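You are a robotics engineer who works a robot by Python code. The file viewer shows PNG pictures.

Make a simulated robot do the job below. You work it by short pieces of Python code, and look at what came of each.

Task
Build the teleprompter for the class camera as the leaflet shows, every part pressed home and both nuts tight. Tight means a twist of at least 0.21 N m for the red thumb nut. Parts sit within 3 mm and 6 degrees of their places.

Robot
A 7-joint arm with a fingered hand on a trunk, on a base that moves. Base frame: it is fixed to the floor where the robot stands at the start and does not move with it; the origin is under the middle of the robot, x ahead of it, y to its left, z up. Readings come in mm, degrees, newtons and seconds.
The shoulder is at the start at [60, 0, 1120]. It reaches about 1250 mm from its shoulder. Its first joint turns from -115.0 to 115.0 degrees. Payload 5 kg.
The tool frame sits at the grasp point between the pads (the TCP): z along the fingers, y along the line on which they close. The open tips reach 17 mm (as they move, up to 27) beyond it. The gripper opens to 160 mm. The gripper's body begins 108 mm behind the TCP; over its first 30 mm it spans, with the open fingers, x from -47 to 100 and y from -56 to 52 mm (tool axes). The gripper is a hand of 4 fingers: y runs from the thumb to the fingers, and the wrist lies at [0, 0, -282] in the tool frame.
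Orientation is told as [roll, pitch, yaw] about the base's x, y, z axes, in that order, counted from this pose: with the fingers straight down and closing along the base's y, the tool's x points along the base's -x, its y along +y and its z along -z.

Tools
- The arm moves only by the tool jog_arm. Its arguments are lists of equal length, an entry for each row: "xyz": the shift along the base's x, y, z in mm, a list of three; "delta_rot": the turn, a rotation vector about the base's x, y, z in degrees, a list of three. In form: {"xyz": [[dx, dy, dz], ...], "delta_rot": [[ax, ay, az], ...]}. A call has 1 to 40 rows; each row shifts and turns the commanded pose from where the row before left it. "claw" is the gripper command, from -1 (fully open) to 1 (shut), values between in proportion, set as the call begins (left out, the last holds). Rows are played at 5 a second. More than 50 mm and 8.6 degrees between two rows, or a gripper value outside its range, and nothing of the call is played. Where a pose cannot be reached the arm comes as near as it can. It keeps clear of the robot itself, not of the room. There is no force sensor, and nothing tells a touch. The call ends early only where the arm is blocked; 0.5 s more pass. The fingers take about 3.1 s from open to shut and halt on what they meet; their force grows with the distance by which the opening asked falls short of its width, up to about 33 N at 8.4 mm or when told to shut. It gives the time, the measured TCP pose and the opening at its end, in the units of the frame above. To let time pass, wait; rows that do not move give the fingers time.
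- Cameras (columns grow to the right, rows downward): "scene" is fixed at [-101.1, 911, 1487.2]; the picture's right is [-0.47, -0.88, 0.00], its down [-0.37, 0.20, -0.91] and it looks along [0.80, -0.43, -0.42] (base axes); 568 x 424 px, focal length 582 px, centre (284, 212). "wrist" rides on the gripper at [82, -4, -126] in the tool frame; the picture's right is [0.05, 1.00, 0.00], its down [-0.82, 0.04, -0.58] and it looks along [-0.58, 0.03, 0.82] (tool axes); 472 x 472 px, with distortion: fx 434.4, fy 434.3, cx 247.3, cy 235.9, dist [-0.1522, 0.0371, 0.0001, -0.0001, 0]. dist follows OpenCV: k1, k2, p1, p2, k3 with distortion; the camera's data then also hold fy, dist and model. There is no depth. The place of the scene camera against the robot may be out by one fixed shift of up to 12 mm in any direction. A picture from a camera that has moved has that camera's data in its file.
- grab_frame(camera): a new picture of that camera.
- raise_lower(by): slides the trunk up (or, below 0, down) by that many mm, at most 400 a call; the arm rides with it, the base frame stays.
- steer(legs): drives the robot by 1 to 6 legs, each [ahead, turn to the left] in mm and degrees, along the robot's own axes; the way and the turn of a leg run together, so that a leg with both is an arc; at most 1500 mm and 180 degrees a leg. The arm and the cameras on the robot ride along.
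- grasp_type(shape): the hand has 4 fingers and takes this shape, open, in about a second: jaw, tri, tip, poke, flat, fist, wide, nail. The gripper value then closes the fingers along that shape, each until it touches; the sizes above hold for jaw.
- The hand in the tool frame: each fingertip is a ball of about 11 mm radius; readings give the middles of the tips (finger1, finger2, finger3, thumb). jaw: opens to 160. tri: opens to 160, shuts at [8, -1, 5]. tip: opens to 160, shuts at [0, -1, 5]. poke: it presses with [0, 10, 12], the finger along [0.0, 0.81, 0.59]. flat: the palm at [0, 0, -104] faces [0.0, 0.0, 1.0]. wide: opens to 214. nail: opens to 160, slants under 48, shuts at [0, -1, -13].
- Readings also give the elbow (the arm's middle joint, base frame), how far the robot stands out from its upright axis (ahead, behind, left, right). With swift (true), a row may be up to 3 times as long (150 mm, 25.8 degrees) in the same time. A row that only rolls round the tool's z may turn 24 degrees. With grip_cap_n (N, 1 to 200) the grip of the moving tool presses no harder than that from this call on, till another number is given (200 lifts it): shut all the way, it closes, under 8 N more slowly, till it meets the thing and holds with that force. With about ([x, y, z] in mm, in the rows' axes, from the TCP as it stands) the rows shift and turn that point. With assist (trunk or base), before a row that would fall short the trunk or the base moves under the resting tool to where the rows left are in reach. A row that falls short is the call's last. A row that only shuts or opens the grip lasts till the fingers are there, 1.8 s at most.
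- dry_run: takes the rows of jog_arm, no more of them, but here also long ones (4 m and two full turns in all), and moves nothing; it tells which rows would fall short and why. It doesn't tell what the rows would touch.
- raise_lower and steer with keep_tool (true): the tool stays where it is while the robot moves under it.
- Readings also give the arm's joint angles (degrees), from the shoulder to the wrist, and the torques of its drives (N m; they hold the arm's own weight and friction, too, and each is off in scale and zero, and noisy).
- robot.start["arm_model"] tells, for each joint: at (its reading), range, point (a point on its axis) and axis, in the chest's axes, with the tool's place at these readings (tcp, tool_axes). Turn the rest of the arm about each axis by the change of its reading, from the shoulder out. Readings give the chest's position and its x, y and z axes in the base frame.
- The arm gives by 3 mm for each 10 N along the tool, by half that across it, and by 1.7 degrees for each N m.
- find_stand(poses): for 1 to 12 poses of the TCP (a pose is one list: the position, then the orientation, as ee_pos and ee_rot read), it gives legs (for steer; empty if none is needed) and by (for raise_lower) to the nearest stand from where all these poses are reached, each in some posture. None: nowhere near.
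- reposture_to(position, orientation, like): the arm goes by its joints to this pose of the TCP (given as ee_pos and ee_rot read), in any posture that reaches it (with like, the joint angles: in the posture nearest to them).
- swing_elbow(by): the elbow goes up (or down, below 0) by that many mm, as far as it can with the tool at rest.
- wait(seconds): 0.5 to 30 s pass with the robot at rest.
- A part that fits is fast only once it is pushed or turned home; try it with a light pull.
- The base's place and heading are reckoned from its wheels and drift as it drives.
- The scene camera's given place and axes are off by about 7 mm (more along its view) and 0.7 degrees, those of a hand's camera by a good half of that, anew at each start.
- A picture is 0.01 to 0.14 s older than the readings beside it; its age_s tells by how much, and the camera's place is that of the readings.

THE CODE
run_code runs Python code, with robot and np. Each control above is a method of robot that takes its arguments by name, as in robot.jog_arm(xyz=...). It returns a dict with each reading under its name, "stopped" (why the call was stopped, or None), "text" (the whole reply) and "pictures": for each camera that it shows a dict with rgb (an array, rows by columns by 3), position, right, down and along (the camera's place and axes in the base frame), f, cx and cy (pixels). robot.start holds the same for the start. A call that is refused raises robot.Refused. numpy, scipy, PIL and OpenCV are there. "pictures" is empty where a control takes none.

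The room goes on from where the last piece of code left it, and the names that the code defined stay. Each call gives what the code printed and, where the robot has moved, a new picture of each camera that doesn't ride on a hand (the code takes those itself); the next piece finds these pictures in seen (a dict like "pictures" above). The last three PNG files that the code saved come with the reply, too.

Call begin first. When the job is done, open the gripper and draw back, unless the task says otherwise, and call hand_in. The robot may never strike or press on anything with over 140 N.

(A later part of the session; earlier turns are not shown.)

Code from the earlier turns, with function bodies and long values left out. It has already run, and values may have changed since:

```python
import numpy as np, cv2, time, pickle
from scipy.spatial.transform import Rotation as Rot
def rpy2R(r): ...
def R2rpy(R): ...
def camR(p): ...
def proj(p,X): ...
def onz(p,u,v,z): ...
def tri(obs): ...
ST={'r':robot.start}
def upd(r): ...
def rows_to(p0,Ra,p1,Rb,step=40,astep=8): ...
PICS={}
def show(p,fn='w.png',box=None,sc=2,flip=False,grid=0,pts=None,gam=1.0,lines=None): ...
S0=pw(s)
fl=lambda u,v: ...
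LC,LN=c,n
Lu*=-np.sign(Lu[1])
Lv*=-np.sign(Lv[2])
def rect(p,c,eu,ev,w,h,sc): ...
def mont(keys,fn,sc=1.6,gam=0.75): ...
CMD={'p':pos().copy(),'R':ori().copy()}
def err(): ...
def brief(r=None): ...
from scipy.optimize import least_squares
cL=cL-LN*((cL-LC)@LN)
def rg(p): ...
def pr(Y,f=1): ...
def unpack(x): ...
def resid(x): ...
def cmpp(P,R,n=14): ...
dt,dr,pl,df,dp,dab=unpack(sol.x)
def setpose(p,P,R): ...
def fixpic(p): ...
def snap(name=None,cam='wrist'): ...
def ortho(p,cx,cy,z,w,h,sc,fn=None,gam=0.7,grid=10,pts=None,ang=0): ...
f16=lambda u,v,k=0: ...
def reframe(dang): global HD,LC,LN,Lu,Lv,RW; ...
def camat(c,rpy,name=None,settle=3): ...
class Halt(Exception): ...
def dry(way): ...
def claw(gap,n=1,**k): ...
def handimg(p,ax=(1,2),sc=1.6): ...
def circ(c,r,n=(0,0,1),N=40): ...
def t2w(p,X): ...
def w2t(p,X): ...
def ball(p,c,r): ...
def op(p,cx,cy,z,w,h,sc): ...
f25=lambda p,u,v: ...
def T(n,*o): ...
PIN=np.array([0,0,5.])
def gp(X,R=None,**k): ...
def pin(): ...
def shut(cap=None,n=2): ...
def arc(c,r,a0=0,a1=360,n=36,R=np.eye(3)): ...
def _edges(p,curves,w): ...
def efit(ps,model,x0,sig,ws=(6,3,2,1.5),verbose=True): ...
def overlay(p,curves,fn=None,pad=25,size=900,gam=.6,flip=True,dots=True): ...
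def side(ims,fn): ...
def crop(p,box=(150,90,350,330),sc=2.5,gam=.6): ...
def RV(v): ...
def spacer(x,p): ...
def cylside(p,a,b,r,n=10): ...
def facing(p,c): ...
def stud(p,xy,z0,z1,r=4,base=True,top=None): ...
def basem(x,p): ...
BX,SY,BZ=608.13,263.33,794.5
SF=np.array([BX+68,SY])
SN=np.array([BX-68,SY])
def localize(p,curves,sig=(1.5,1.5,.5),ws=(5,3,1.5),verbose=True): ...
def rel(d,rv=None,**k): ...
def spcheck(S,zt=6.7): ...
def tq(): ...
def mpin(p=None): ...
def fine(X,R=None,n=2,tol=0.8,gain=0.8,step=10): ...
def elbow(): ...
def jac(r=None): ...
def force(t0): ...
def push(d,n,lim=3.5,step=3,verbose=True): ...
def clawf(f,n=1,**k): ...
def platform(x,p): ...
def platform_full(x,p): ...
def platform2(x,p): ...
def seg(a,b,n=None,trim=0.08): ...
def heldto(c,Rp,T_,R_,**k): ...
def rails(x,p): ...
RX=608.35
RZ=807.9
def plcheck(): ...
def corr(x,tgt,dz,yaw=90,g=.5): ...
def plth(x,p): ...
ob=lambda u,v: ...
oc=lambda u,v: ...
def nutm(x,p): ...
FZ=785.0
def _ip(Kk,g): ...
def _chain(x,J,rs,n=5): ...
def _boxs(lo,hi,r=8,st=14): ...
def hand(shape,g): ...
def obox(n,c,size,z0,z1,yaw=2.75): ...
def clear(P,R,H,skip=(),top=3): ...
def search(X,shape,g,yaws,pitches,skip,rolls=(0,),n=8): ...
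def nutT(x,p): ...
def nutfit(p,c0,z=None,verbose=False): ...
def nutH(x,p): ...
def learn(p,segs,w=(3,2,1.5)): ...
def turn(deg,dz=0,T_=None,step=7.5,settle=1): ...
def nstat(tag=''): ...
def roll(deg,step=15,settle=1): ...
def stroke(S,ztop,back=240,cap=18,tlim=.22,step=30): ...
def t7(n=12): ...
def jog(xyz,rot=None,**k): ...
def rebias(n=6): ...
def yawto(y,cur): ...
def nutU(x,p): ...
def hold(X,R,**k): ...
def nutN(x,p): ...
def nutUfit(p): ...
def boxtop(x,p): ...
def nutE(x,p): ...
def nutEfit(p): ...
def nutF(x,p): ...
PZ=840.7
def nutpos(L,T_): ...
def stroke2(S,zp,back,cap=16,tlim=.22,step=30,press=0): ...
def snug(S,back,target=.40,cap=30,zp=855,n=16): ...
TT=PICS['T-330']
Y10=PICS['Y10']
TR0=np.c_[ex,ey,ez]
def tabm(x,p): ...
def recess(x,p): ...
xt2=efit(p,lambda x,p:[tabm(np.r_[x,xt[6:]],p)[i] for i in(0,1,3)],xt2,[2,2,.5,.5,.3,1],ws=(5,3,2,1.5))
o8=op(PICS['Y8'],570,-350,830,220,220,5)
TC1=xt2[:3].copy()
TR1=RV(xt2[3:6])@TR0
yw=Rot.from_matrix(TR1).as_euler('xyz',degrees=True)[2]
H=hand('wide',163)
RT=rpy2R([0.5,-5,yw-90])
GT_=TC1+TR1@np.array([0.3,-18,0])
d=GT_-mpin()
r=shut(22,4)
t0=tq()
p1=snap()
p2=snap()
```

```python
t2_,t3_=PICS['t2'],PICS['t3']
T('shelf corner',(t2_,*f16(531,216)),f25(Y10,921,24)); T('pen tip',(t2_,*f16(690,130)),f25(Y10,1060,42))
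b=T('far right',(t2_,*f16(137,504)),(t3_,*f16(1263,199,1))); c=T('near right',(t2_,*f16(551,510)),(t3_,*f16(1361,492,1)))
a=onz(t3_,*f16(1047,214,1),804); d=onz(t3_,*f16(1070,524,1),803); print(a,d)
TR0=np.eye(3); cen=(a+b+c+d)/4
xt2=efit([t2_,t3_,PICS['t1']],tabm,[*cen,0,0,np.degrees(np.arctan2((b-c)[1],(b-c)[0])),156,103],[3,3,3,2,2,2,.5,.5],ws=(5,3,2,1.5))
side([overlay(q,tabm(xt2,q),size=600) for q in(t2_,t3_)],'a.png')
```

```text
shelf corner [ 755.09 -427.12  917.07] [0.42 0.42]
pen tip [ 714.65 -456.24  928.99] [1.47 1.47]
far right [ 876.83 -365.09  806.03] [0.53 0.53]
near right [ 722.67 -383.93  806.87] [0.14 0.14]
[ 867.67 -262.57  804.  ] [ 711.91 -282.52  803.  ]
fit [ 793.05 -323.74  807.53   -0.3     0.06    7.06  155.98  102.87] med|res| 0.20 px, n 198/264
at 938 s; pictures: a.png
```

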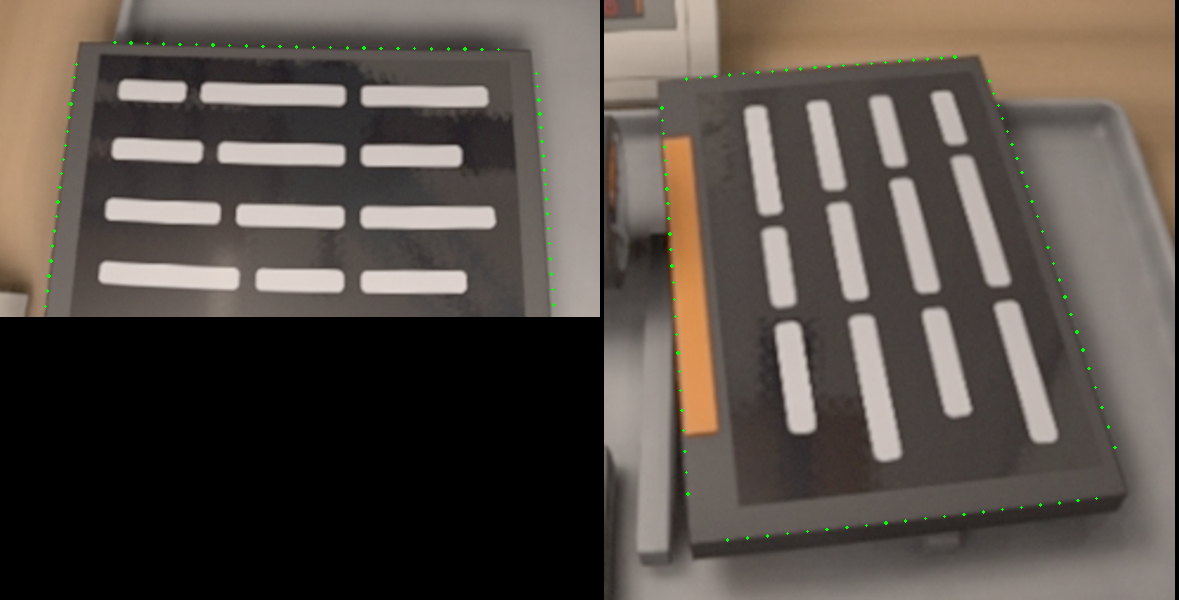

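```python
brief(); print(ST['r']['fingertips'],tq()); t0=tq(); s1=snap(cam='scene')
rel([0,30,0],step=10); brief(); print(ST['r']['fingertips'],force(t0))
rel([0,0,60]); clawf(1-2*170/214,2)
p=camat([700,-330,1120],[0,0,-80],'t4'); s2=snap(cam='scene')
side([cv2.resize(q['rgb'][110:230,300:480],None,fx=3,fy=3,interpolation=cv2.INTER_CUBIC) for q in(S0,s1,s2)],'a.png'); show(p,'b.png',flip=True,gam=.6)
```

```text
t 937.8 pos [ 694.02 -302.82  901.6 ] rpy [ 1.  0. -2.] gap 210.7 err [-3.1  16.04 -4.88] [ 1.   -0.02 -2.  ] 
[[30.4, 118.3, -12.2], [0.3, 117.3, -11.0], [-30.6, 117.0, -10.7], [0.3, -114.6, -11.4]] [  9.64 -49.12 -20.34 -40.96  -7.4   -9.65  -1.84]
t 939.3 pos [ 696.12 -288.72  904.6 ] rpy [ 0.3 -0.1  0.2] gap 213.2 err [-0.99  0.14 -1.88] [ 0.3 -0.1  0.2] 
[[30.4, 118.3, -12.2], [0.3, 117.3, -11.0], [-30.6, 117.0, -10.7], [-0.2, -125.0, -20.9]] [ 19.27 -37.59   6.27  -0.73   0.59   1.58]
at 945 s; pictures: scene, a.png, b.png
```

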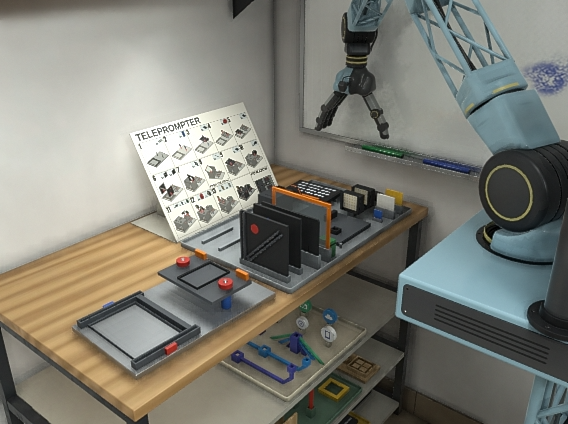

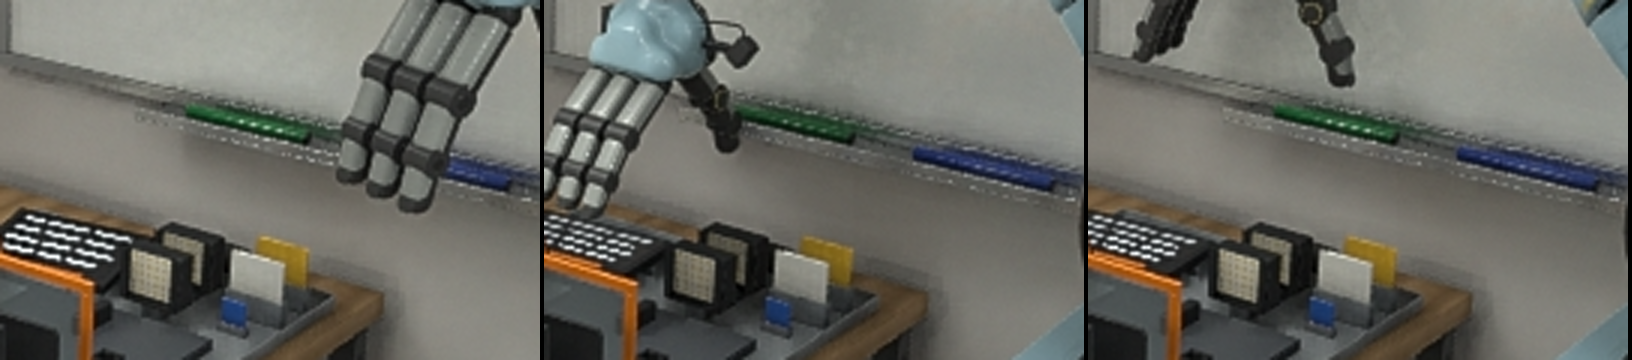

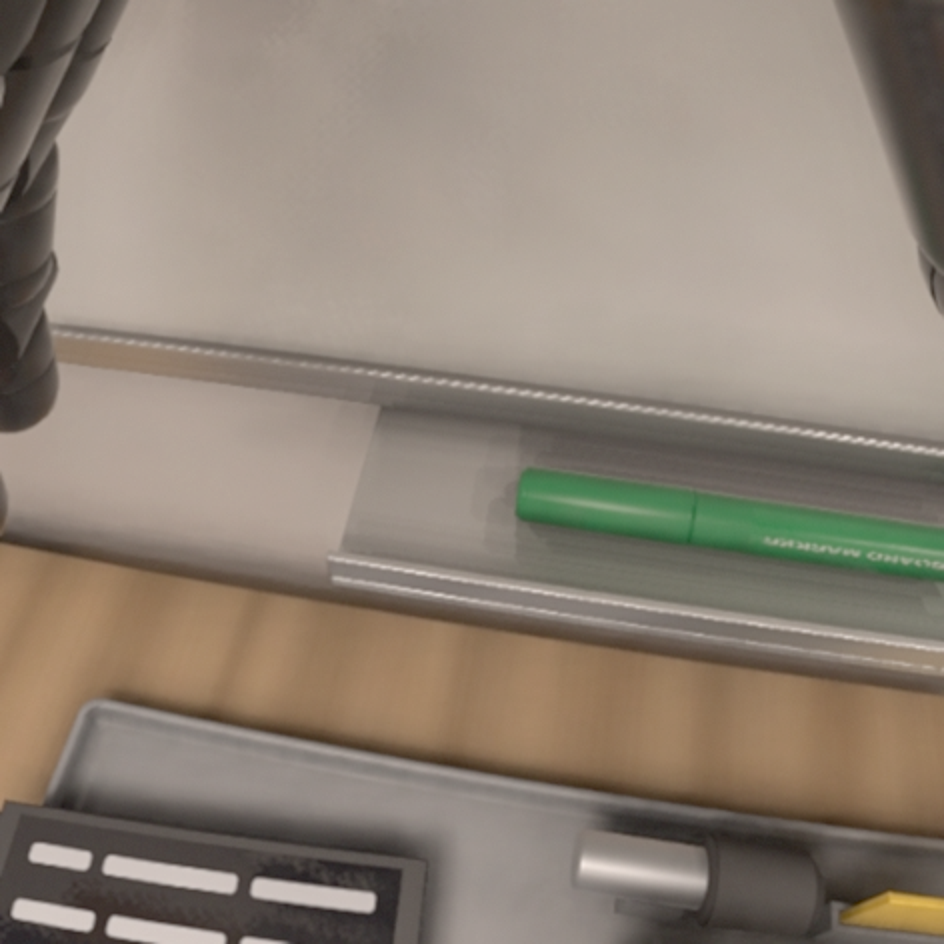

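```python
t4=PICS['t4']; a=T('lip top',(t4,*fl(331,558)),(t2_,*f16(536,186))); b=T('shelf back',(t4,*fl(380,407)),(t2_,*f16(524,60)))
u=RV([0,0,2.75]); 
obox('shelf',(np.array([756,-426.5,0])+u@np.array([-350,-35,0]))[:2],(700,70),912,936)
obox('wall',(np.array([756,-480,0])+u@np.array([0,-50,0]))[:2],(2400,100),0,2400)
obox('rimF',(865.3,-330),(2,200),FZ,795); obox('bar',(761,-269.5),(98,7),FZ,795); obox('bar2',(764,-342),(98,7),FZ,795)
obox('base',(BX,335),(214,358),782,794.5,0); obox('railN',(517,433.5),(14.6,149),794,808,0); obox('railF',(699.6,433.5),(14.6,149),794,808,0); obox('xbar',(BX,373.5),(170,12),794,808,0)
obox('tally',(638.4,79.1),(20,20),FZ,812)
obox('table',(760,35),(550,1020),740,782)
SKIP=set(); HELD=[None]
def curhand():
    r=ST['r']; sh=r['shape'] if r['shape'] in('jaw','wide','tri','tip') else 'tip'
    S,N=hand(sh,r['finger_gap']); S=S.copy()
    if r['shape']=='nail': S[(N=='thumb')|(N=='f2'),2]-=np.where(S[(N=='thumb')|(N=='f2'),2]>-30,10,0)
    if HELD[0] is not None: S=np.r_[S,HELD[0]]; N=np.r_[N,['held']*len(HELD[0])]
    return S,N
def go(p=None,R=None,step=40,astep=8,settle=2,free=False,**k):
    if p is None: p=CMD['p']
    if R is None: R=CMD['R']
    R=np.array(R,float)
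    if R.shape==(3,): R=rpy2R(R)
    x,a=rows_to(CMD['p'],CMD['R'],p,R,step,astep)
    if not free:
        H=curhand(); c0=clear(CMD['p'],CMD['R'],H,SKIP,1)[0][0]; n=max(len(x),int(np.linalg.norm(np.array(p)-CMD['p'])/10))
        for i in range(1,n+1):
            c=clear(CMD['p']+(np.array(p)-CMD['p'])*i/n,RV(np.array(a[0])*len(a)*i/n)@CMD['R'],H,SKIP,2)
            if c[0][0]<min(-0.5,c0-.3): raise Halt(f'model collision at {i}/{n}: {c}')
    x=x+[[0,0,0]]*settle; a=a+[[0,0,0]]*settle
    r=jog(x,a,**k)
    if settle and np.linalg.norm(err()[0])>9: raise Halt('pose off by %s'%err()[0])
    return r
_roll=roll
def roll(deg,step=15,settle=1):
    H=curhand(); c0=clear(CMD['p'],CMD['R'],H,SKIP,1)[0][0]
    for t in np.linspace(0,1,int(abs(deg)/8)+2)[1:]:
        c=clear(CMD['p'],RV([0,0,deg*t])@CMD['R'],H,SKIP,2)
        if c[0][0]<min(-.5,c0-.3): raise Halt(f'model collision in roll: {c}')
    return _roll(deg,step,settle)
TC1=xt2[:3].copy(); TR1=RV(xt2[3:6]); RT=rpy2R([0,0,xt2[5]-90])
for lo in(-10,-14,-18):
    G=TC1+TR1@np.array([0,lo,-7.5]); print(lo,G,clear(G-RT@PIN,RT,hand('wide',168),(),5))
```

```text
lip top [ 755.11 -429.45  925.36] [0.9 0.9]
shelf back [ 758.11 -484.87  919.34] [0.67 0.67]
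-10 [ 794.27 -333.7   800.08] [(np.float64(-3.9), 'leaf', 'f1'), (np.float64(6.4), 'bar2', 'thumb'), (np.float64(6.5), 'floor', 'thumb'), (np.float64(9.0), 'table', 'f1'), (np.float64(10.3), 'rimF', 'f1')]
-14 [ 794.76 -337.67  800.1 ] [(np.float64(-1.6), 'leaf', 'f1'), (np.float64(6.2), 'bar2', 'thumb'), (np.float64(6.6), 'floor', 'thumb'), (np.float64(9.1), 'table', 'f1'), (np.float64(10.6), 'rimF', 'f1')]
-18 [ 795.26 -341.64  800.12] [(np.float64(1.7), 'leaf', 'f1'), (np.float64(6.5), 'bar2', 'thumb'), (np.float64(6.6), 'floor', 'thumb'), (np.float64(9.1), 'table', 'f1'), (np.float64(10.9), 'rimF', 'f1')]
at 945 s; pictures: none, as the robot has not moved
```

```python
GT_=TC1+TR1@np.array([0,-17.5,-7]); clawf(1-2*168/214,2)
gp(GT_+[0,0,90],RT,step=25); gp(GT_+[0,0,35],RT,step=15); p=snap(); pT=p
xt3=efit(p,lambda x,p:[tabm(np.r_[x,156,103],p)[i] for i in(0,1,3)],xt2[:6],[1,1,.7,.3,.3,.3],ws=(4,2,1.5))
d=GT_+np.r_[(xt3-xt2[:6])[:2],0]-mpin(p); print(d); rel(d*[1,1,.5],step=8); d=GT_-mpin(); push(d/4,4,2.2); print(GT_-mpin())
r=shut(22,4); brief(); print(r['fingertips']); t0=tq(); p1=snap()
rel([0,0,12],step=3); print(force(t0)); brief(); print(ST['r']['fingertips']); p2=snap()
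side([crop(q,(0,0,472,472),1.5) for q in(p1,p2)],'a.png')
```

```text
fit [ 792.3  -323.92  805.6    -0.07   -0.33    7.2 ] med|res| 0.05 px, n 62/64
[ -0.5   -0.56 -32.66]
cmd [ 794.82 -341.77  815.17] err [-0.19  1.61 -2.17] F [ 0.8  0.5 -1.1]
cmd [ 794.95 -341.84  811.04] err [-0.74  1.4  -2.04] F [ 0.4 -0.1 -0.4]
cmd [ 795.08 -341.91  806.92] err [ 0.68  1.03 -1.32] F [ 0.4  0.4 -0.5]
cmd [ 795.21 -341.98  802.79] err [-0.07  2.06 -2.39] F [ 1.1  0.6 -0.1]
[-0.17 -0.47  0.18]
t 956.5 pos [ 794.73 -339.88  805.7 ] rpy [  0.   -0.1 -82.9] gap 154.9 err [-0.48  2.1  -2.09] [-0.1  -0.01  0.04] 
[[29.9, 84.3, 6.6], [-0.5, 83.7, 6.5], [-29.7, 85.1, 7.5], [0.8, -91.4, 5.6]]
[ 2.15  0.57 -3.95 -0.1  -0.09  0.03]
t 957.9 pos [ 793.85 -339.35  818.2 ] rpy [  0.1  -0.2 -82.9] gap 154.0 err [-1.35  2.62 -1.59] [-0.19 -0.12  0.04] 
[[29.9, 84.3, 6.6], [-0.5, 83.7, 6.5], [-29.7, 85.1, 7.5], [-0.6, -90.6, 4.4]]
at 958 s; pictures: scene, a.png
```

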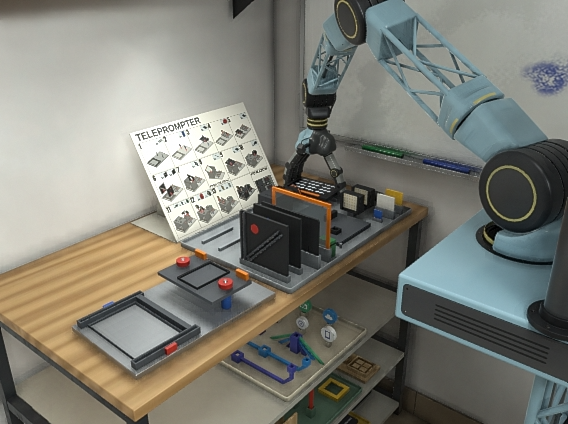

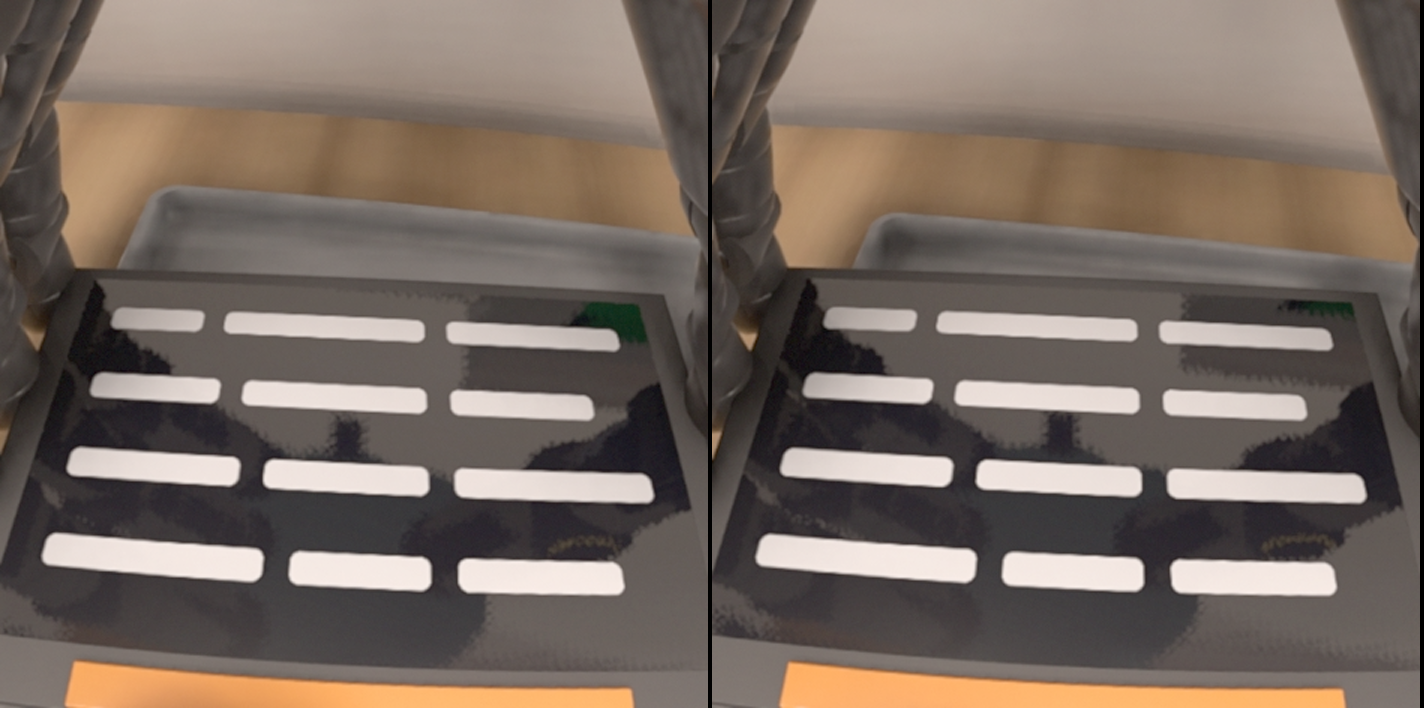

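```python
def tabH(x,p):
    R=p['Rt']@RV(x[3:6])@TRH; c=t2w(p,x[:3]); W=lambda a,b,z=0:c+R@np.array([a,b,z])
    return [seg(W(-78,-51.5),W(78,-51.5),24),seg(W(78,-51.5),W(78,-30),8),seg(W(-78,-51.5),W(-78,-30),8),seg(W(-45,x[6]),W(45,x[6]),20),seg(W(-73+2.5,-46),W(-73+2.5,10),0 or 12)][:4]
TRH=rpy2R([0,0,-90]).T
x=efit(p2,tabH,[17.5,-2.5,-1,0,0,0,43.7],[2,2,1,1,1,1,.5],ws=(6,3,2,1.5)); a=overlay(p2,tabH(x,p2),size=700)
TT_=x[:3].copy(); TRt=RV(x[3:6])@TRH; xtab=x.copy()
HELD[0]=np.array([[*(TT_+TRt@np.array([a_,b_,-6])),6] for a_ in np.linspace(-72,72,9) for b_ in np.linspace(-45.5,45.5,6)])
SKIP={'floor','table'}
rel([0,-4,50],step=12); rel([-25,10,95],step=20); gp([700,100,975],step=25); gp([620,420,940],[0,0,-90],step=25); print(ST['r']['finger_gap'])
def tabpose(edge,th):
    Rp=RV([-th,0,0]); return np.array(edge)-Rp@np.array([0,51.5,-12]),Rp
c,Rp=tabpose([608.45,488,830],26); heldto(c,Rp,TT_,TRt,step=15,astep=5); brief(); print(R2rpy(CMD['R']),ST['r']['joint angles'])
p=snap(); x=efit(p,tabH,xtab,[1,1,1,1,1,1,.01],ws=(3,2,1.5)); side([a,crop(p,(0,0,472,472),1.6)],'a.png')
```

```text
fit [17.2  -2.93  0.19 -0.35 -0.38 -0.33 43.63] med|res| 0.05 px, n 57/60
154.3
t 971.0 pos [611.   433.56 868.6 ] rpy [  0.  -26.  -90.3] gap 153.8 err [-0.28  2.04 -2.36] [-0.38 -0.17  0.15] 
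[ -0.19 -25.62 -90.37] [-60.6, 54.5, -29.7, 81.8, 5.0, 65.8, 38.5]
fit [17.02 -4.13  1.04 -0.34 -1.22 -0.2  43.63] med|res| 0.05 px, n 58/60
at 971 s; pictures: scene, a.png
```

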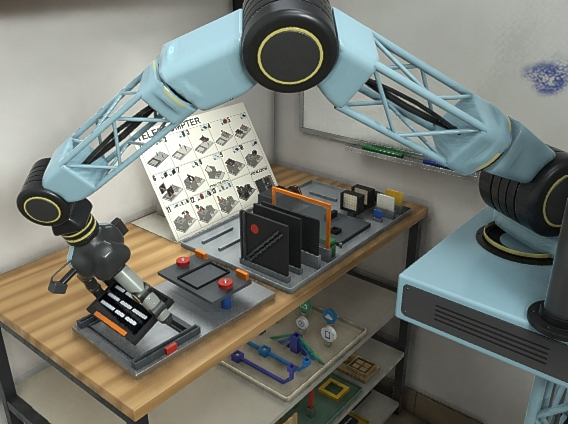

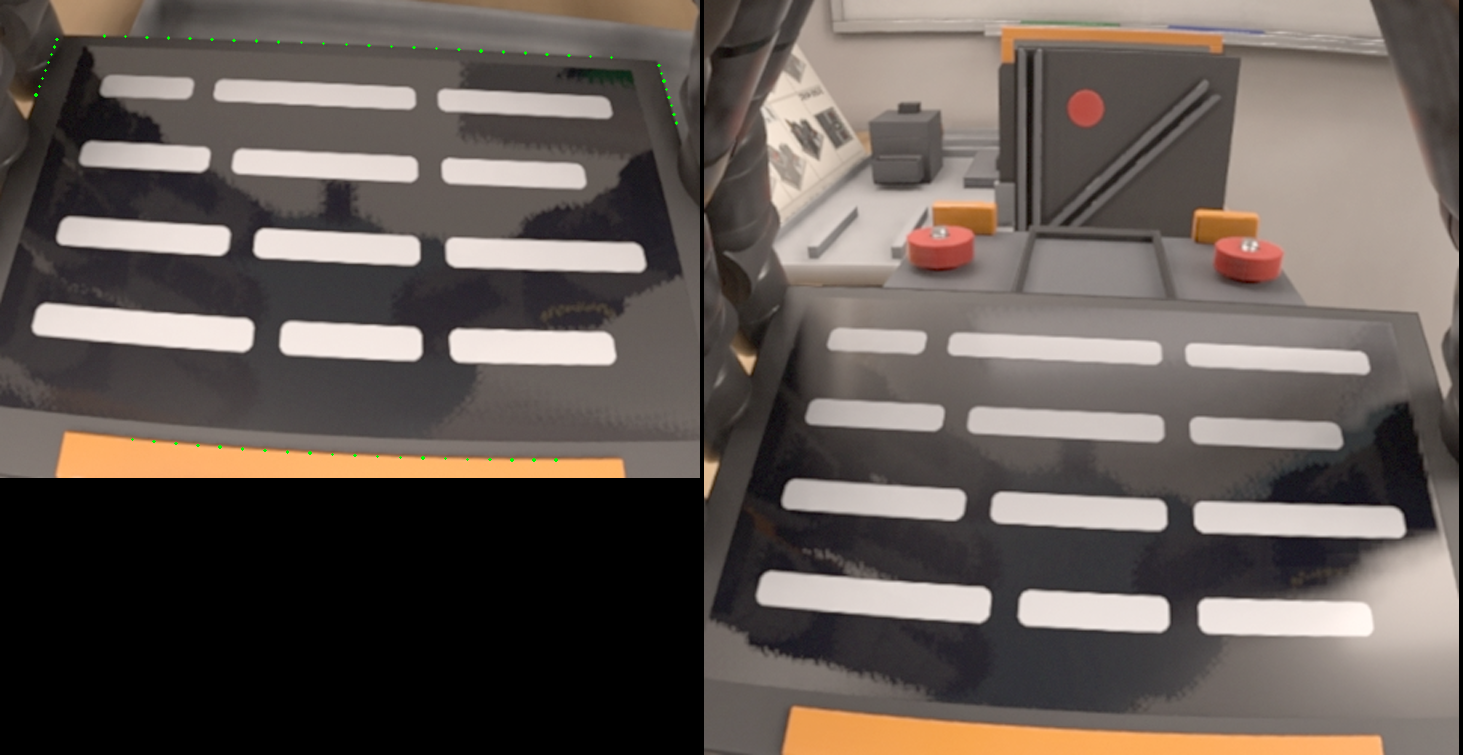

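```python
def tabedge():
    global xtab
    p=snap(); xtab=efit(p,tabH,xtab,[1,1,1,1,1,1,.01],ws=(3,2,1.5),verbose=False); R=p['Rt']@RV(xtab[3:6])@TRH; c=t2w(p,xtab[:3])
    return c+R@np.array([0,51.5,-12]),Rot.from_matrix(R).as_euler('xyz',degrees=True)
SKIP={'base','railN','railF'}; TE=np.array([608.45,489.3]); t0=None
for dz in(-14,-8,-4,-2,-2,-2,-1.5,-1.5,-1.5):
    e,a=tabedge(); f=np.zeros(3) if t0 is None else force(t0)[:3]; print(e,a,f)
    if f[2]>3.5: break
    g=.6 if e[2]>800 else .3
    rel([g*(TE[0]-e[0]),g*(TE[1]-e[1]),dz],[0,-a[1]*g,-a[2]*g],step=4)
    if dz==-8: t0=tq()
print(tabedge()); show(snap(cam='scene'),'a.png',box=(40,230,220,390),sc=5)
```

```text
[607.76 487.91 826.13] [-27.32  -0.27  -0.06] [0. 0. 0.]
[607.82 490.54 811.6 ] [-25.94  -0.25  -0.03] [0. 0. 0.]
[607.93 490.65 805.3 ] [-25.86   0.54  -0.22] [0. 0. 0.]
[608.64 488.5  800.95] [-26.05   0.54   0.14] [ 0.05 -0.1  -0.33]
[608.83 489.89 798.71] [-26.12  -0.61   0.42] [ 0.11 -0.46 -0.8 ]
[609.83 491.15 797.77] [-24.99  -0.1   -0.31] [0.08 0.33 2.37]
[609.01 490.05 798.2 ] [-25.04  -0.79  -0.02] [-0.78  1.26  5.6 ]
(array([608.53, 490.06, 798.21]), array([-25.04,  -1.23,   0.27]))
at 976 s; pictures: scene, a.png
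```

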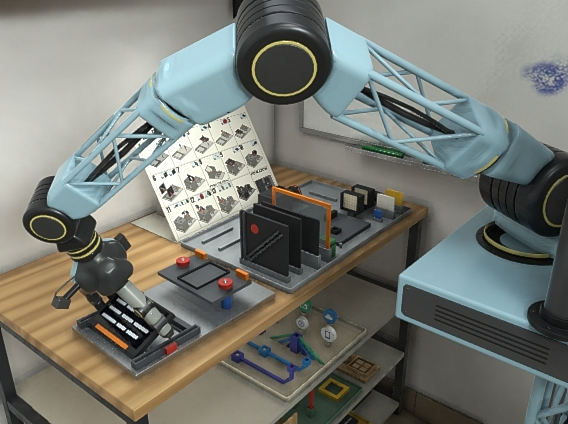

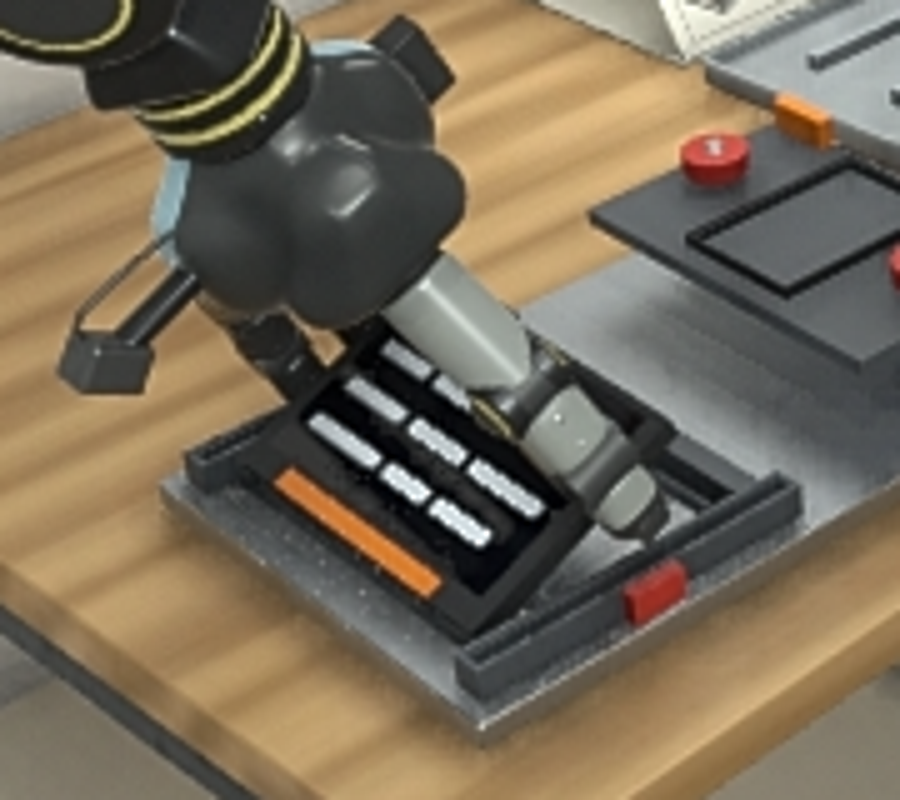

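```python
rel([0,0,1.8]); HELD[0]=None
clawf(1-2*155/214,2); clawf(1-2*162/214,2); clawf(1-2*172/214,2); rel([0,15,60],step=12); SKIP=set()
p=camat([600,440,1050],[0,30,-90],'tb') if False else None
gp([608,440,930],[0,20,-90]); p=snap('tb'); gp([600,440,915],[0,30,0]); q=snap('tb2')
xt4=efit([p,q],tabm,[608.4,439.5,806.5,0,0,0,156,103],[3,3,3,2,2,2,.1,.1],ws=(5,3,2,1.5))
side([overlay(z,tabm(xt4,z),size=700,pad=40) for z in(p,q)],'a.png')
```

```text
fit [608.78 439.64 804.86   0.05   2.2   -0.01 156.08 103.94] med|res| 0.16 px, n 176/176
at 987 s; pictures: scene, a.png
```

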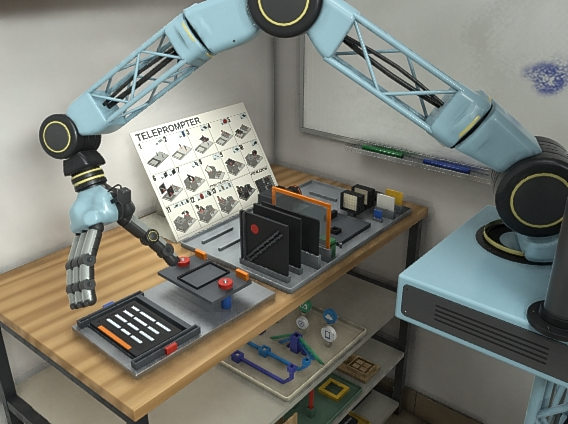

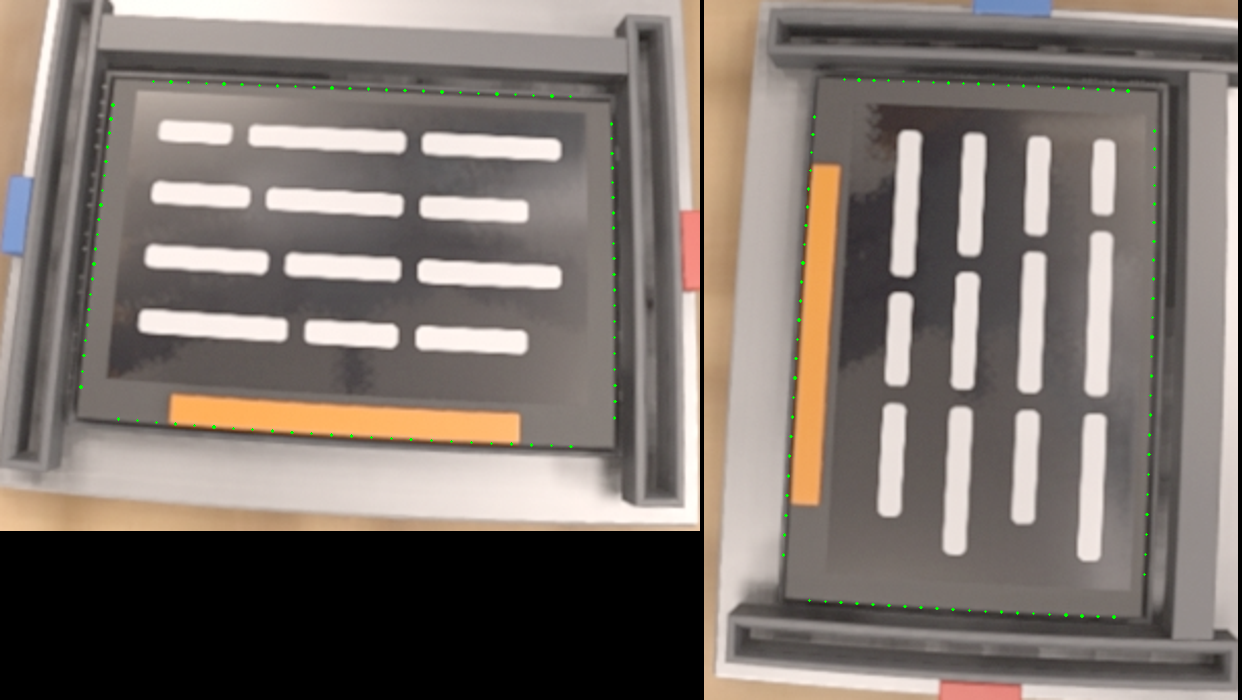

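```python
def bars(p,z=805):
    im=p['rgb'].astype(float); g=im.min(2); out=[]
    a=proj(p,[[608+s*72,439.5+t*44,z] for s,t in((-1,-1),(1,-1),(1,1),(-1,1))]); m=np.zeros(g.shape,np.uint8); cv2.fillPoly(m,[a.astype(np.int32)],1)
    th=(np.percentile(g[m>0],97)+np.percentile(g[m>0],40))/2; n,lab,st,ce=cv2.connectedComponentsWithStats(((g>th)&(m>0)).astype(np.uint8))
    for i in range(1,n):
        if st[i,4]<120: continue
        v,u=np.nonzero(lab==i); W=np.array([onz(p,a,b,z) for a,b in zip(u[::2],v[::2])]); c=(np.percentile(W,2,axis=0)+np.percentile(W,98,axis=0))/2; out.append(c)
    return np.array(out)
def tabheights(p,q):
    A,B=bars(p),bars(q); P=[]
    for a in A:
        b=B[np.linalg.norm(B-a,axis=1).argmin()]
        if np.linalg.norm(a-b)<5: P.append(tri([(p,*proj(p,a)[0]),(q,*proj(q,b)[0])])[0])
    P=np.array(P); co=np.linalg.lstsq(np.c_[np.ones(len(P)),P[:,0]-608.4,P[:,1]-439.5],P[:,2],rcond=None)[0]
    print(len(P),'z',co[0].round(2),'slope deg',np.degrees(co[1:]))
gp([510,440,900],[0,0,0]); r_=snap('tb3'); gp([690,440,915],[0,40,0]); s_=snap('tb4')
tabheights(p,q); tabheights(r_,s_); tabheights(p,r_)
side([crop(r_,(0,60,472,420),1.7),crop(s_,(0,60,472,420),1.7)],'a.png')
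```

```text
12 z 796.36 slope deg [ 0.07 -0.02]
12 z 805.73 slope deg [0.07 0.11]
12 z 805.46 slope deg [-0.09 -0.07]
at 991 s; pictures: scene, a.png
```

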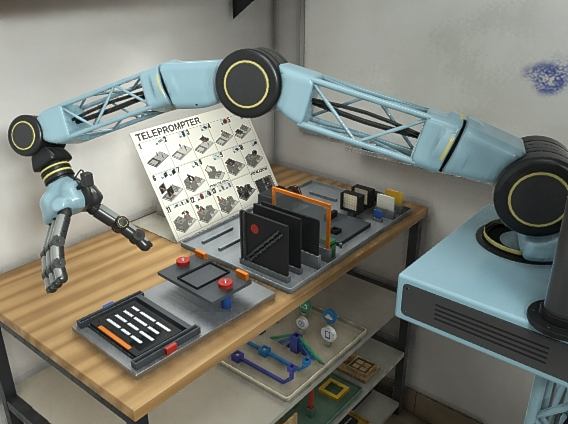

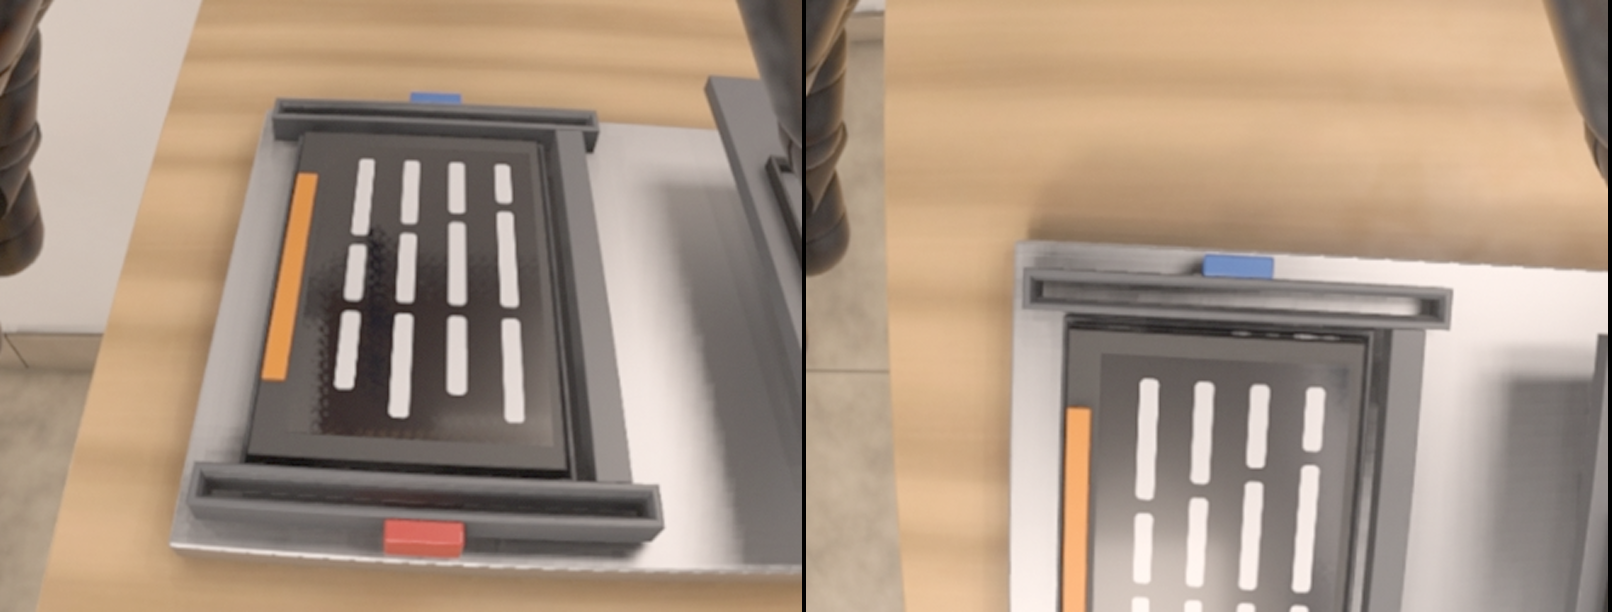

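```python
gp([608,440,900],[0,0,0]); upd(robot.grasp_type(shape='jaw')); claw(10,3); claw(10)
obox('tablet',(608.4,439.5),(156,103),794,805.6,0); SKIP={'tablet'}
gp([608,440,826],[0,0,0],step=15)
def press(d,fmax=18,n=14,show_=True):
    d=np.array(d,float); u=d/np.linalg.norm(d); t0=tq(); out=[]
    for i in range(n):
        rel(d,step=3,free=True,settle=1); f=-force(t0)[:3]@u; out.append((round(float(mpin()@np.abs(u)),1),round(float(f),1)))
        if f>fmax: break
    print(out); return len(out)
k=press([0,0,-2],20); rel([0,0,2*k+40],step=10); SKIP=set()
```

```text
[(820.6, -1.8), (820.4, 0.2), (819.4, 5.7), (819.8, 9.2), (819.6, 14.2), (819.5, 18.8), (819.5, 24.5)]
at 1004 s; pictures: scene
```

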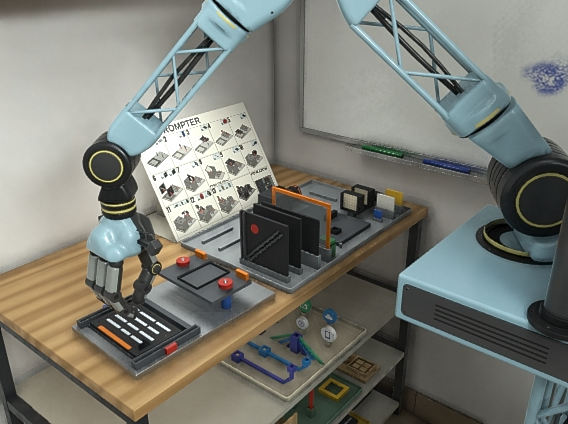

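```python
gp([700,200,1050],[0,0,0])
def scene(n=6):
    ps=[snap(cam='scene') for i in range(n)]; p=ps[0]; p['rgb']=np.mean([q['rgb'] for q in ps],0).round().astype(np.uint8)
    if 'SC' in globals(): p['position']=SC[0].copy(); p['right'],p['down'],p['along']=SC[1].T
    return p
if 'SC' in globals(): del SC
s_=scene()
def tw(c,yaw,L,z,s): 
    u=RV([0,0,yaw])[:,0]; return np.array([c[0],c[1],z])+s*L/2*u
KP={'tabRedTop':([RX-102,433.3,808.2],(171,346.5)),'nutN':([*SN,857],(225.5,281.5)),'nutF':([*SF,857],(182.5,259)),'baseNL':([501.2,514,BZ],(137,373)),'baseNR':([501.2,156.4,BZ],(274.5,293.5)),'baseFL':([715.1,514,BZ],(72.5,327)),
'glassFar':([684.4,-29,931.3],(272.5,187)),'glassNear':([510.5,-43,931.3],(331.5,204)),'redNear':([519.4,98,923.5],(287,225)),'tabTop':([608.4,487,805.6],(112,337))}
Xs=np.array([v[0] for v in KP.values()],float); Us=np.array([v[1] for v in KP.values()],float); Rs0=camR(s_); Ps0=s_['position'].copy()
def withpose(x):
    q=dict(s_); q['position']=Ps0+x[:3]; q['right'],q['down'],q['along']=(RV(x[3:])@Rs0).T; return q
sol=least_squares(lambda x:np.r_[(proj(withpose(x),Xs)-Us).ravel(),x[:3]/15,x[3:]/1],np.zeros(6),loss='soft_l1'); print(sol.x,sol.fun[:20].round(1))
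q=withpose(sol.x)
SE=[seg([501.15,165,BZ],[501.15,350,BZ],30),seg([715.1,330,BZ],[715.1,355,BZ],6),seg([505,514,BZ],[710,514,BZ],25),seg([505,156.4,BZ],[560,156.4,BZ],12),
seg([RX-98.4,362,RZ],[RX-98.4,415,RZ],12),seg([RX-98.4,450,RZ],[RX-98.4,505,RZ],12),seg([RX+98.4,362,RZ],[RX+98.4,415,RZ],12),seg([RX+98.4,450,RZ],[RX+98.4,505,RZ],12),
seg([560,491,805.6],[656,491,805.6],14),seg([560,483.1,805.6],[656,483.1,805.6],14),seg([696,222,PZ],[696,318,PZ],14),seg([565,209,PZ],[650,209,PZ],14),seg([530,367.6,RZ],[685,367.6,RZ],20),
seg([511,-43.5,931.3],[684,-35.5,931.3],20)]
show(q,'a.png',box=(50,170,350,390),sc=4.5,lines=[proj(q,c) for c in SE])
```

```text
[ -1.07 -19.06  -7.47   0.01  -0.2   -0.46] [-0.2 -0.5 -0.1 -1.2  0.3 -0.7 -0.7  2.3  1.1 -1.5 -0.2 -0.7 -0.8  0.2 -0.5  0.7  0.3  1.9  2.1  0.7]
at 1006 s; pictures: scene, a.png
```

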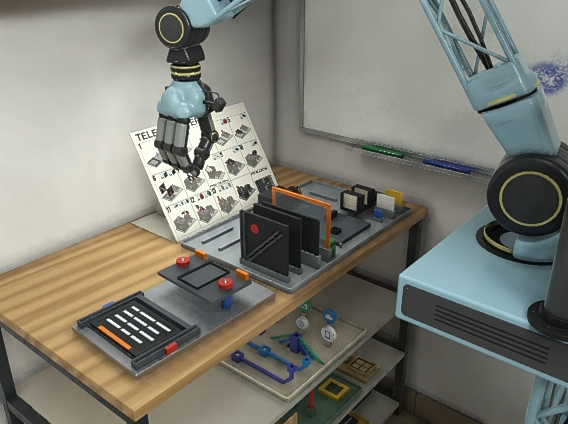

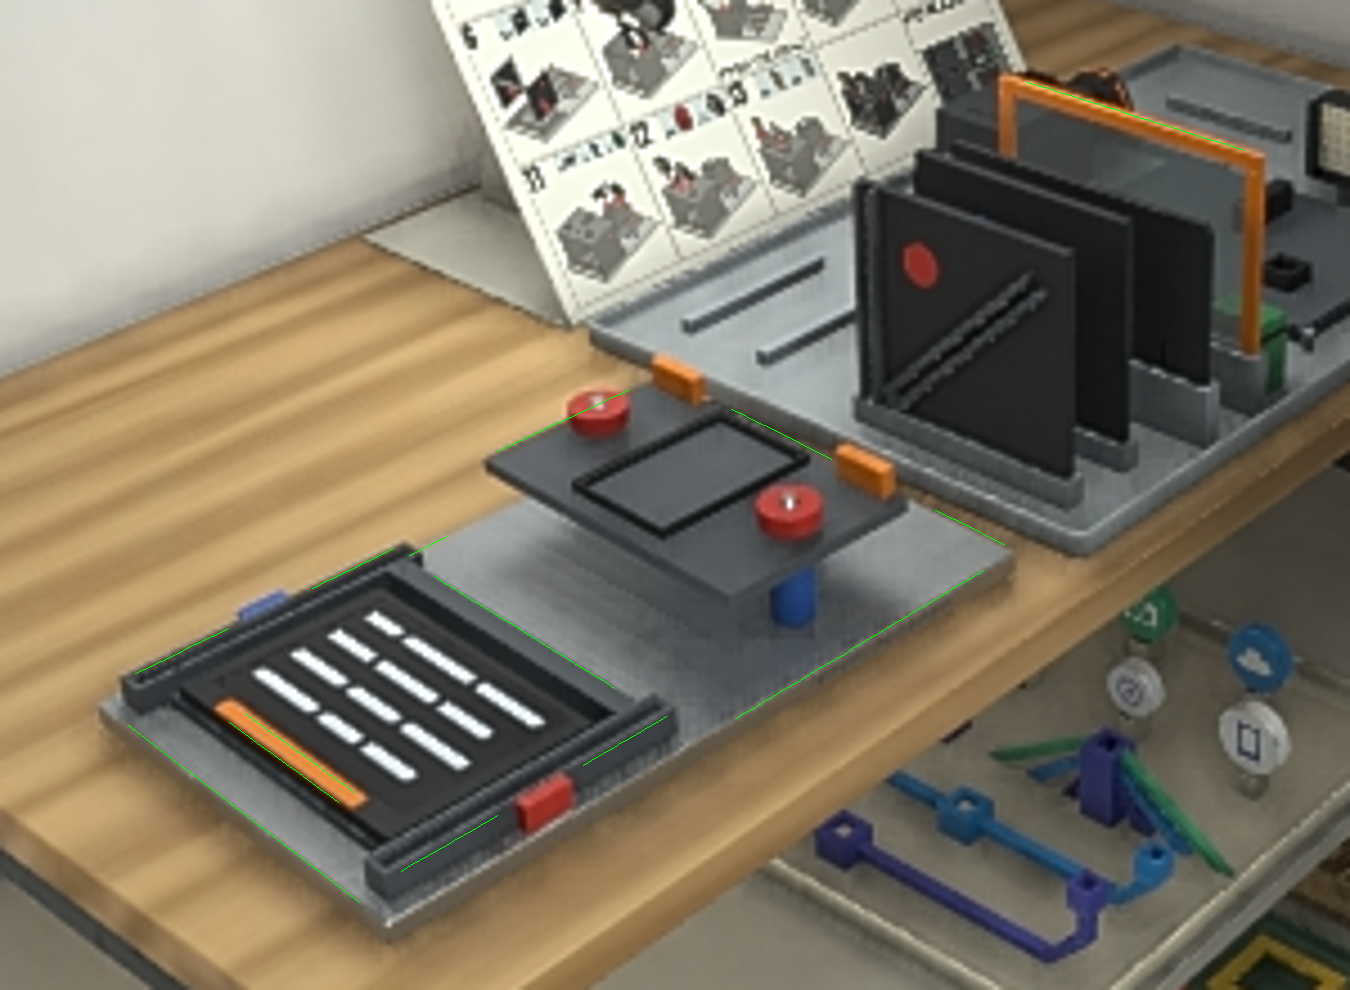

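```python
cen=np.array([600,350,810.])
def mv(x): Q=RV(x[3:]); return [(C-cen)@Q.T+cen+x[:3] for C in SE]
x=efit(q,lambda x,p:mv(x),np.zeros(6),[4,4,4,.5,.5,.5],ws=(2.5,1.5,1.0))
Q=RV(x[3:]); SC=(Q.T@(q['position']-cen-x[:3])+cen,Q.T@camR(q)); s_=scene()
a=overlay(s_,SE,size=1300,pad=10,gam=.8); side([a],'a.png')
WP=[PICS[k] for k in('Y0','Y1','Y2','Y3','Y4','Z1','T60')]
def walltop(x,p):
    cx,cy,z,L,t,yaw=x; R=RV([0,0,yaw]); W=lambda a,b:np.array([cx,cy,z])+R@np.array([a*L/2,b*t/2,0])
    return [seg(W(-1,-1),W(.7,-1),24),seg(W(1,-1),W(1,1),5,.25),seg(W(.7,1),W(-1,1),24),seg(W(-1,1),W(-1,-1),5,.25)]
xred=efit(WP,walltop,[589.6,98.5,923.3,140,6,2.75],[1,1,1,1,.5,.5],ws=(2,1.5))
xblue=efit(WP,walltop,[592.2,52.1,923.3,140,6,2.75],[1,1,1,1,.5,.5],ws=(2,1.5))
for nm,xx in(('red',xred),('blue',xblue)):
    Rg=rpy2R([4,0,xx[5]])
    for g,off in((16,0),(16,2.5),(20,4)):
        G=np.array([xx[0]-2,xx[1],xx[2]-11])+Rg[:,1]*[1,1,0]*off; print(nm,g,off,clear(G-Rg@PIN,Rg,hand('jaw',g),('red',) if nm=='red' else('red','blue'),2))
```

```text
fit [ 1.51  0.6   0.88  0.44  0.83 -0.75] med|res| 0.20 px, n 216/217
fit [590.07  98.15 924.97 139.44   5.72   3.  ] med|res| 0.57 px, n 352/406
fit [592.58  51.81 926.27 139.05   5.65   2.8 ] med|res| 0.34 px, n 374/406
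red 16 0 [(np.float64(-0.8), 'blue', 'thumb'), (np.float64(41.1), 'back', 'thumb')]
red 16 2.5 [(np.float64(1.3), 'blue', 'thumb'), (np.float64(43.0), 'back', 'thumb')]
red 20 4 [(np.float64(0.6), 'blue', 'thumb'), (np.float64(42.7), 'back', 'thumb')]
blue 16 0 [(np.float64(6.4), 'back', 'thumb'), (np.float64(26.1), 'glass', 'thumb')]
blue 16 2.5 [(np.float64(8.4), 'back', 'thumb'), (np.float64(27.9), 'glass', 'thumb')]
blue 20 4 [(np.float64(7.8), 'back', 'thumb'), (np.float64(28.0), 'glass', 'thumb')]
at 1006 s; pictures: a.png
```

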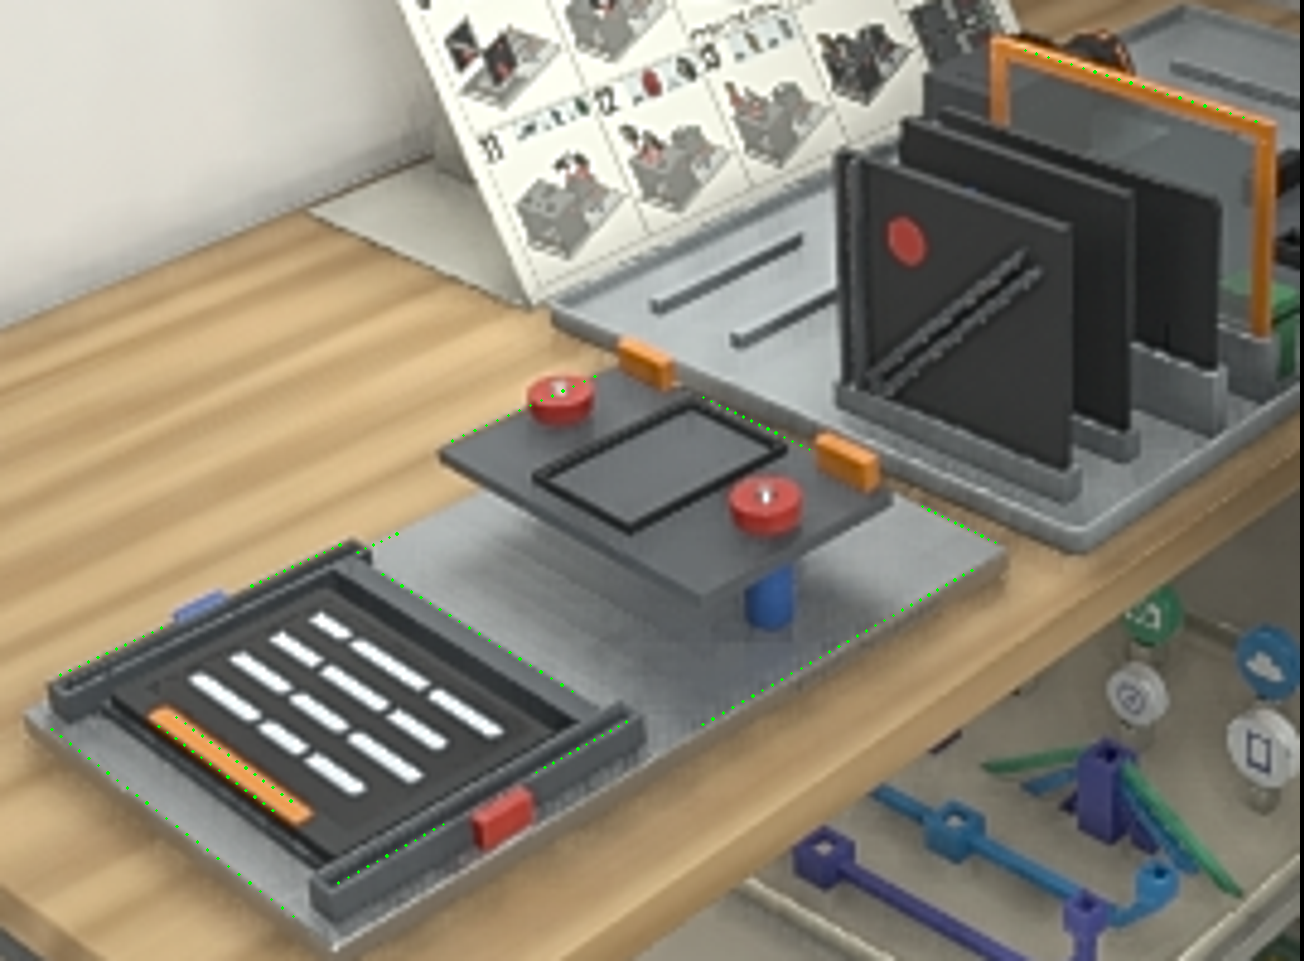

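```python
def patchmatch(pref,pq,c,eu,ev,size,sc=2,rng=8,blur=1.6):
    g=lambda im:cv2.cvtColor(im,cv2.COLOR_RGB2GRAY).astype(np.float32)
    A=cv2.GaussianBlur(g(rect(pref,c,eu,ev,size,size,sc)),(0,0),blur*sc); B=cv2.GaussianBlur(g(rect(pq,c,eu,ev,size+2*rng,size+2*rng,sc)),(0,0),.5*sc)
    res=cv2.matchTemplate(B,A,cv2.TM_CCOEFF_NORMED); _,mx,_,(x,y)=cv2.minMaxLoc(res)
    if x in(0,res.shape[1]-1) or y in(0,res.shape[0]-1): return None,0
    dx=.5*(res[y,x-1]-res[y,x+1])/(res[y,x-1]-2*mx+res[y,x+1]); dy=.5*(res[y-1,x]-res[y+1,x])/(res[y-1,x]-2*mx+res[y+1,x])
    return np.array(c)+eu*((x+dx)/sc-rng)+ev*((y+dy)/sc-rng),mx
del SC; s_=scene(); q=withpose(sol.x); q['rgb']=s_['rgb']; Xs=[];Us=[]
ex,ey=np.array([1.,0,0]),np.array([0,1.,0])
for ref in('tb2','tb3','tb'):
  for a in(-45,0,45):
    for b in(-22,25):
        c=np.array([608.4+a,439.5+b,805.6]); m,s=patchmatch(PICS[ref],q,c,ex,ey,52,rng=6)
        if s>.85: Xs.append(c);Us.append(proj(q,m)[0])
n1=len(Xs)
cL2=cL@RV([0,0,-2.5]); lp=lambda a,b:cL2+a*Lu+b*Lv+(pl[0]+pl[1]*a/100+pl[2]*b/100)*LN
for ref in('K6',):
  for a in(-160,-80,0,80,150):
    for b in(-90,-10,60):
        c=lp(a,b); m,s=patchmatch(PICS[ref],q,c,Lu,Lv,70,rng=9,blur=2)
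        if s>.85: Xs.append(c);Us.append(proj(q,m)[0])
Xs=np.array(Xs);Us=np.array(Us); print(n1,len(Xs))
sol2=least_squares(lambda x:np.r_[(proj(withpose(x),Xs)-Us).ravel()/.25,x[:3]/15,x[3:]/1],sol.x,loss='soft_l1'); print(sol2.x,np.sqrt(np.mean(sol2.fun[:-6]**2))*.25)
q=withpose(sol2.x); SC=(q['position'],camR(q)); s_=scene(); overlay(s_,SE,'a.png',size=1300,pad=10,gam=.8)
```

```text
18 27
[ -1.68 -12.   -11.91  -0.45  -0.18  -0.56] 0.2127096395449849
at 1006 s; pictures: a.png
```

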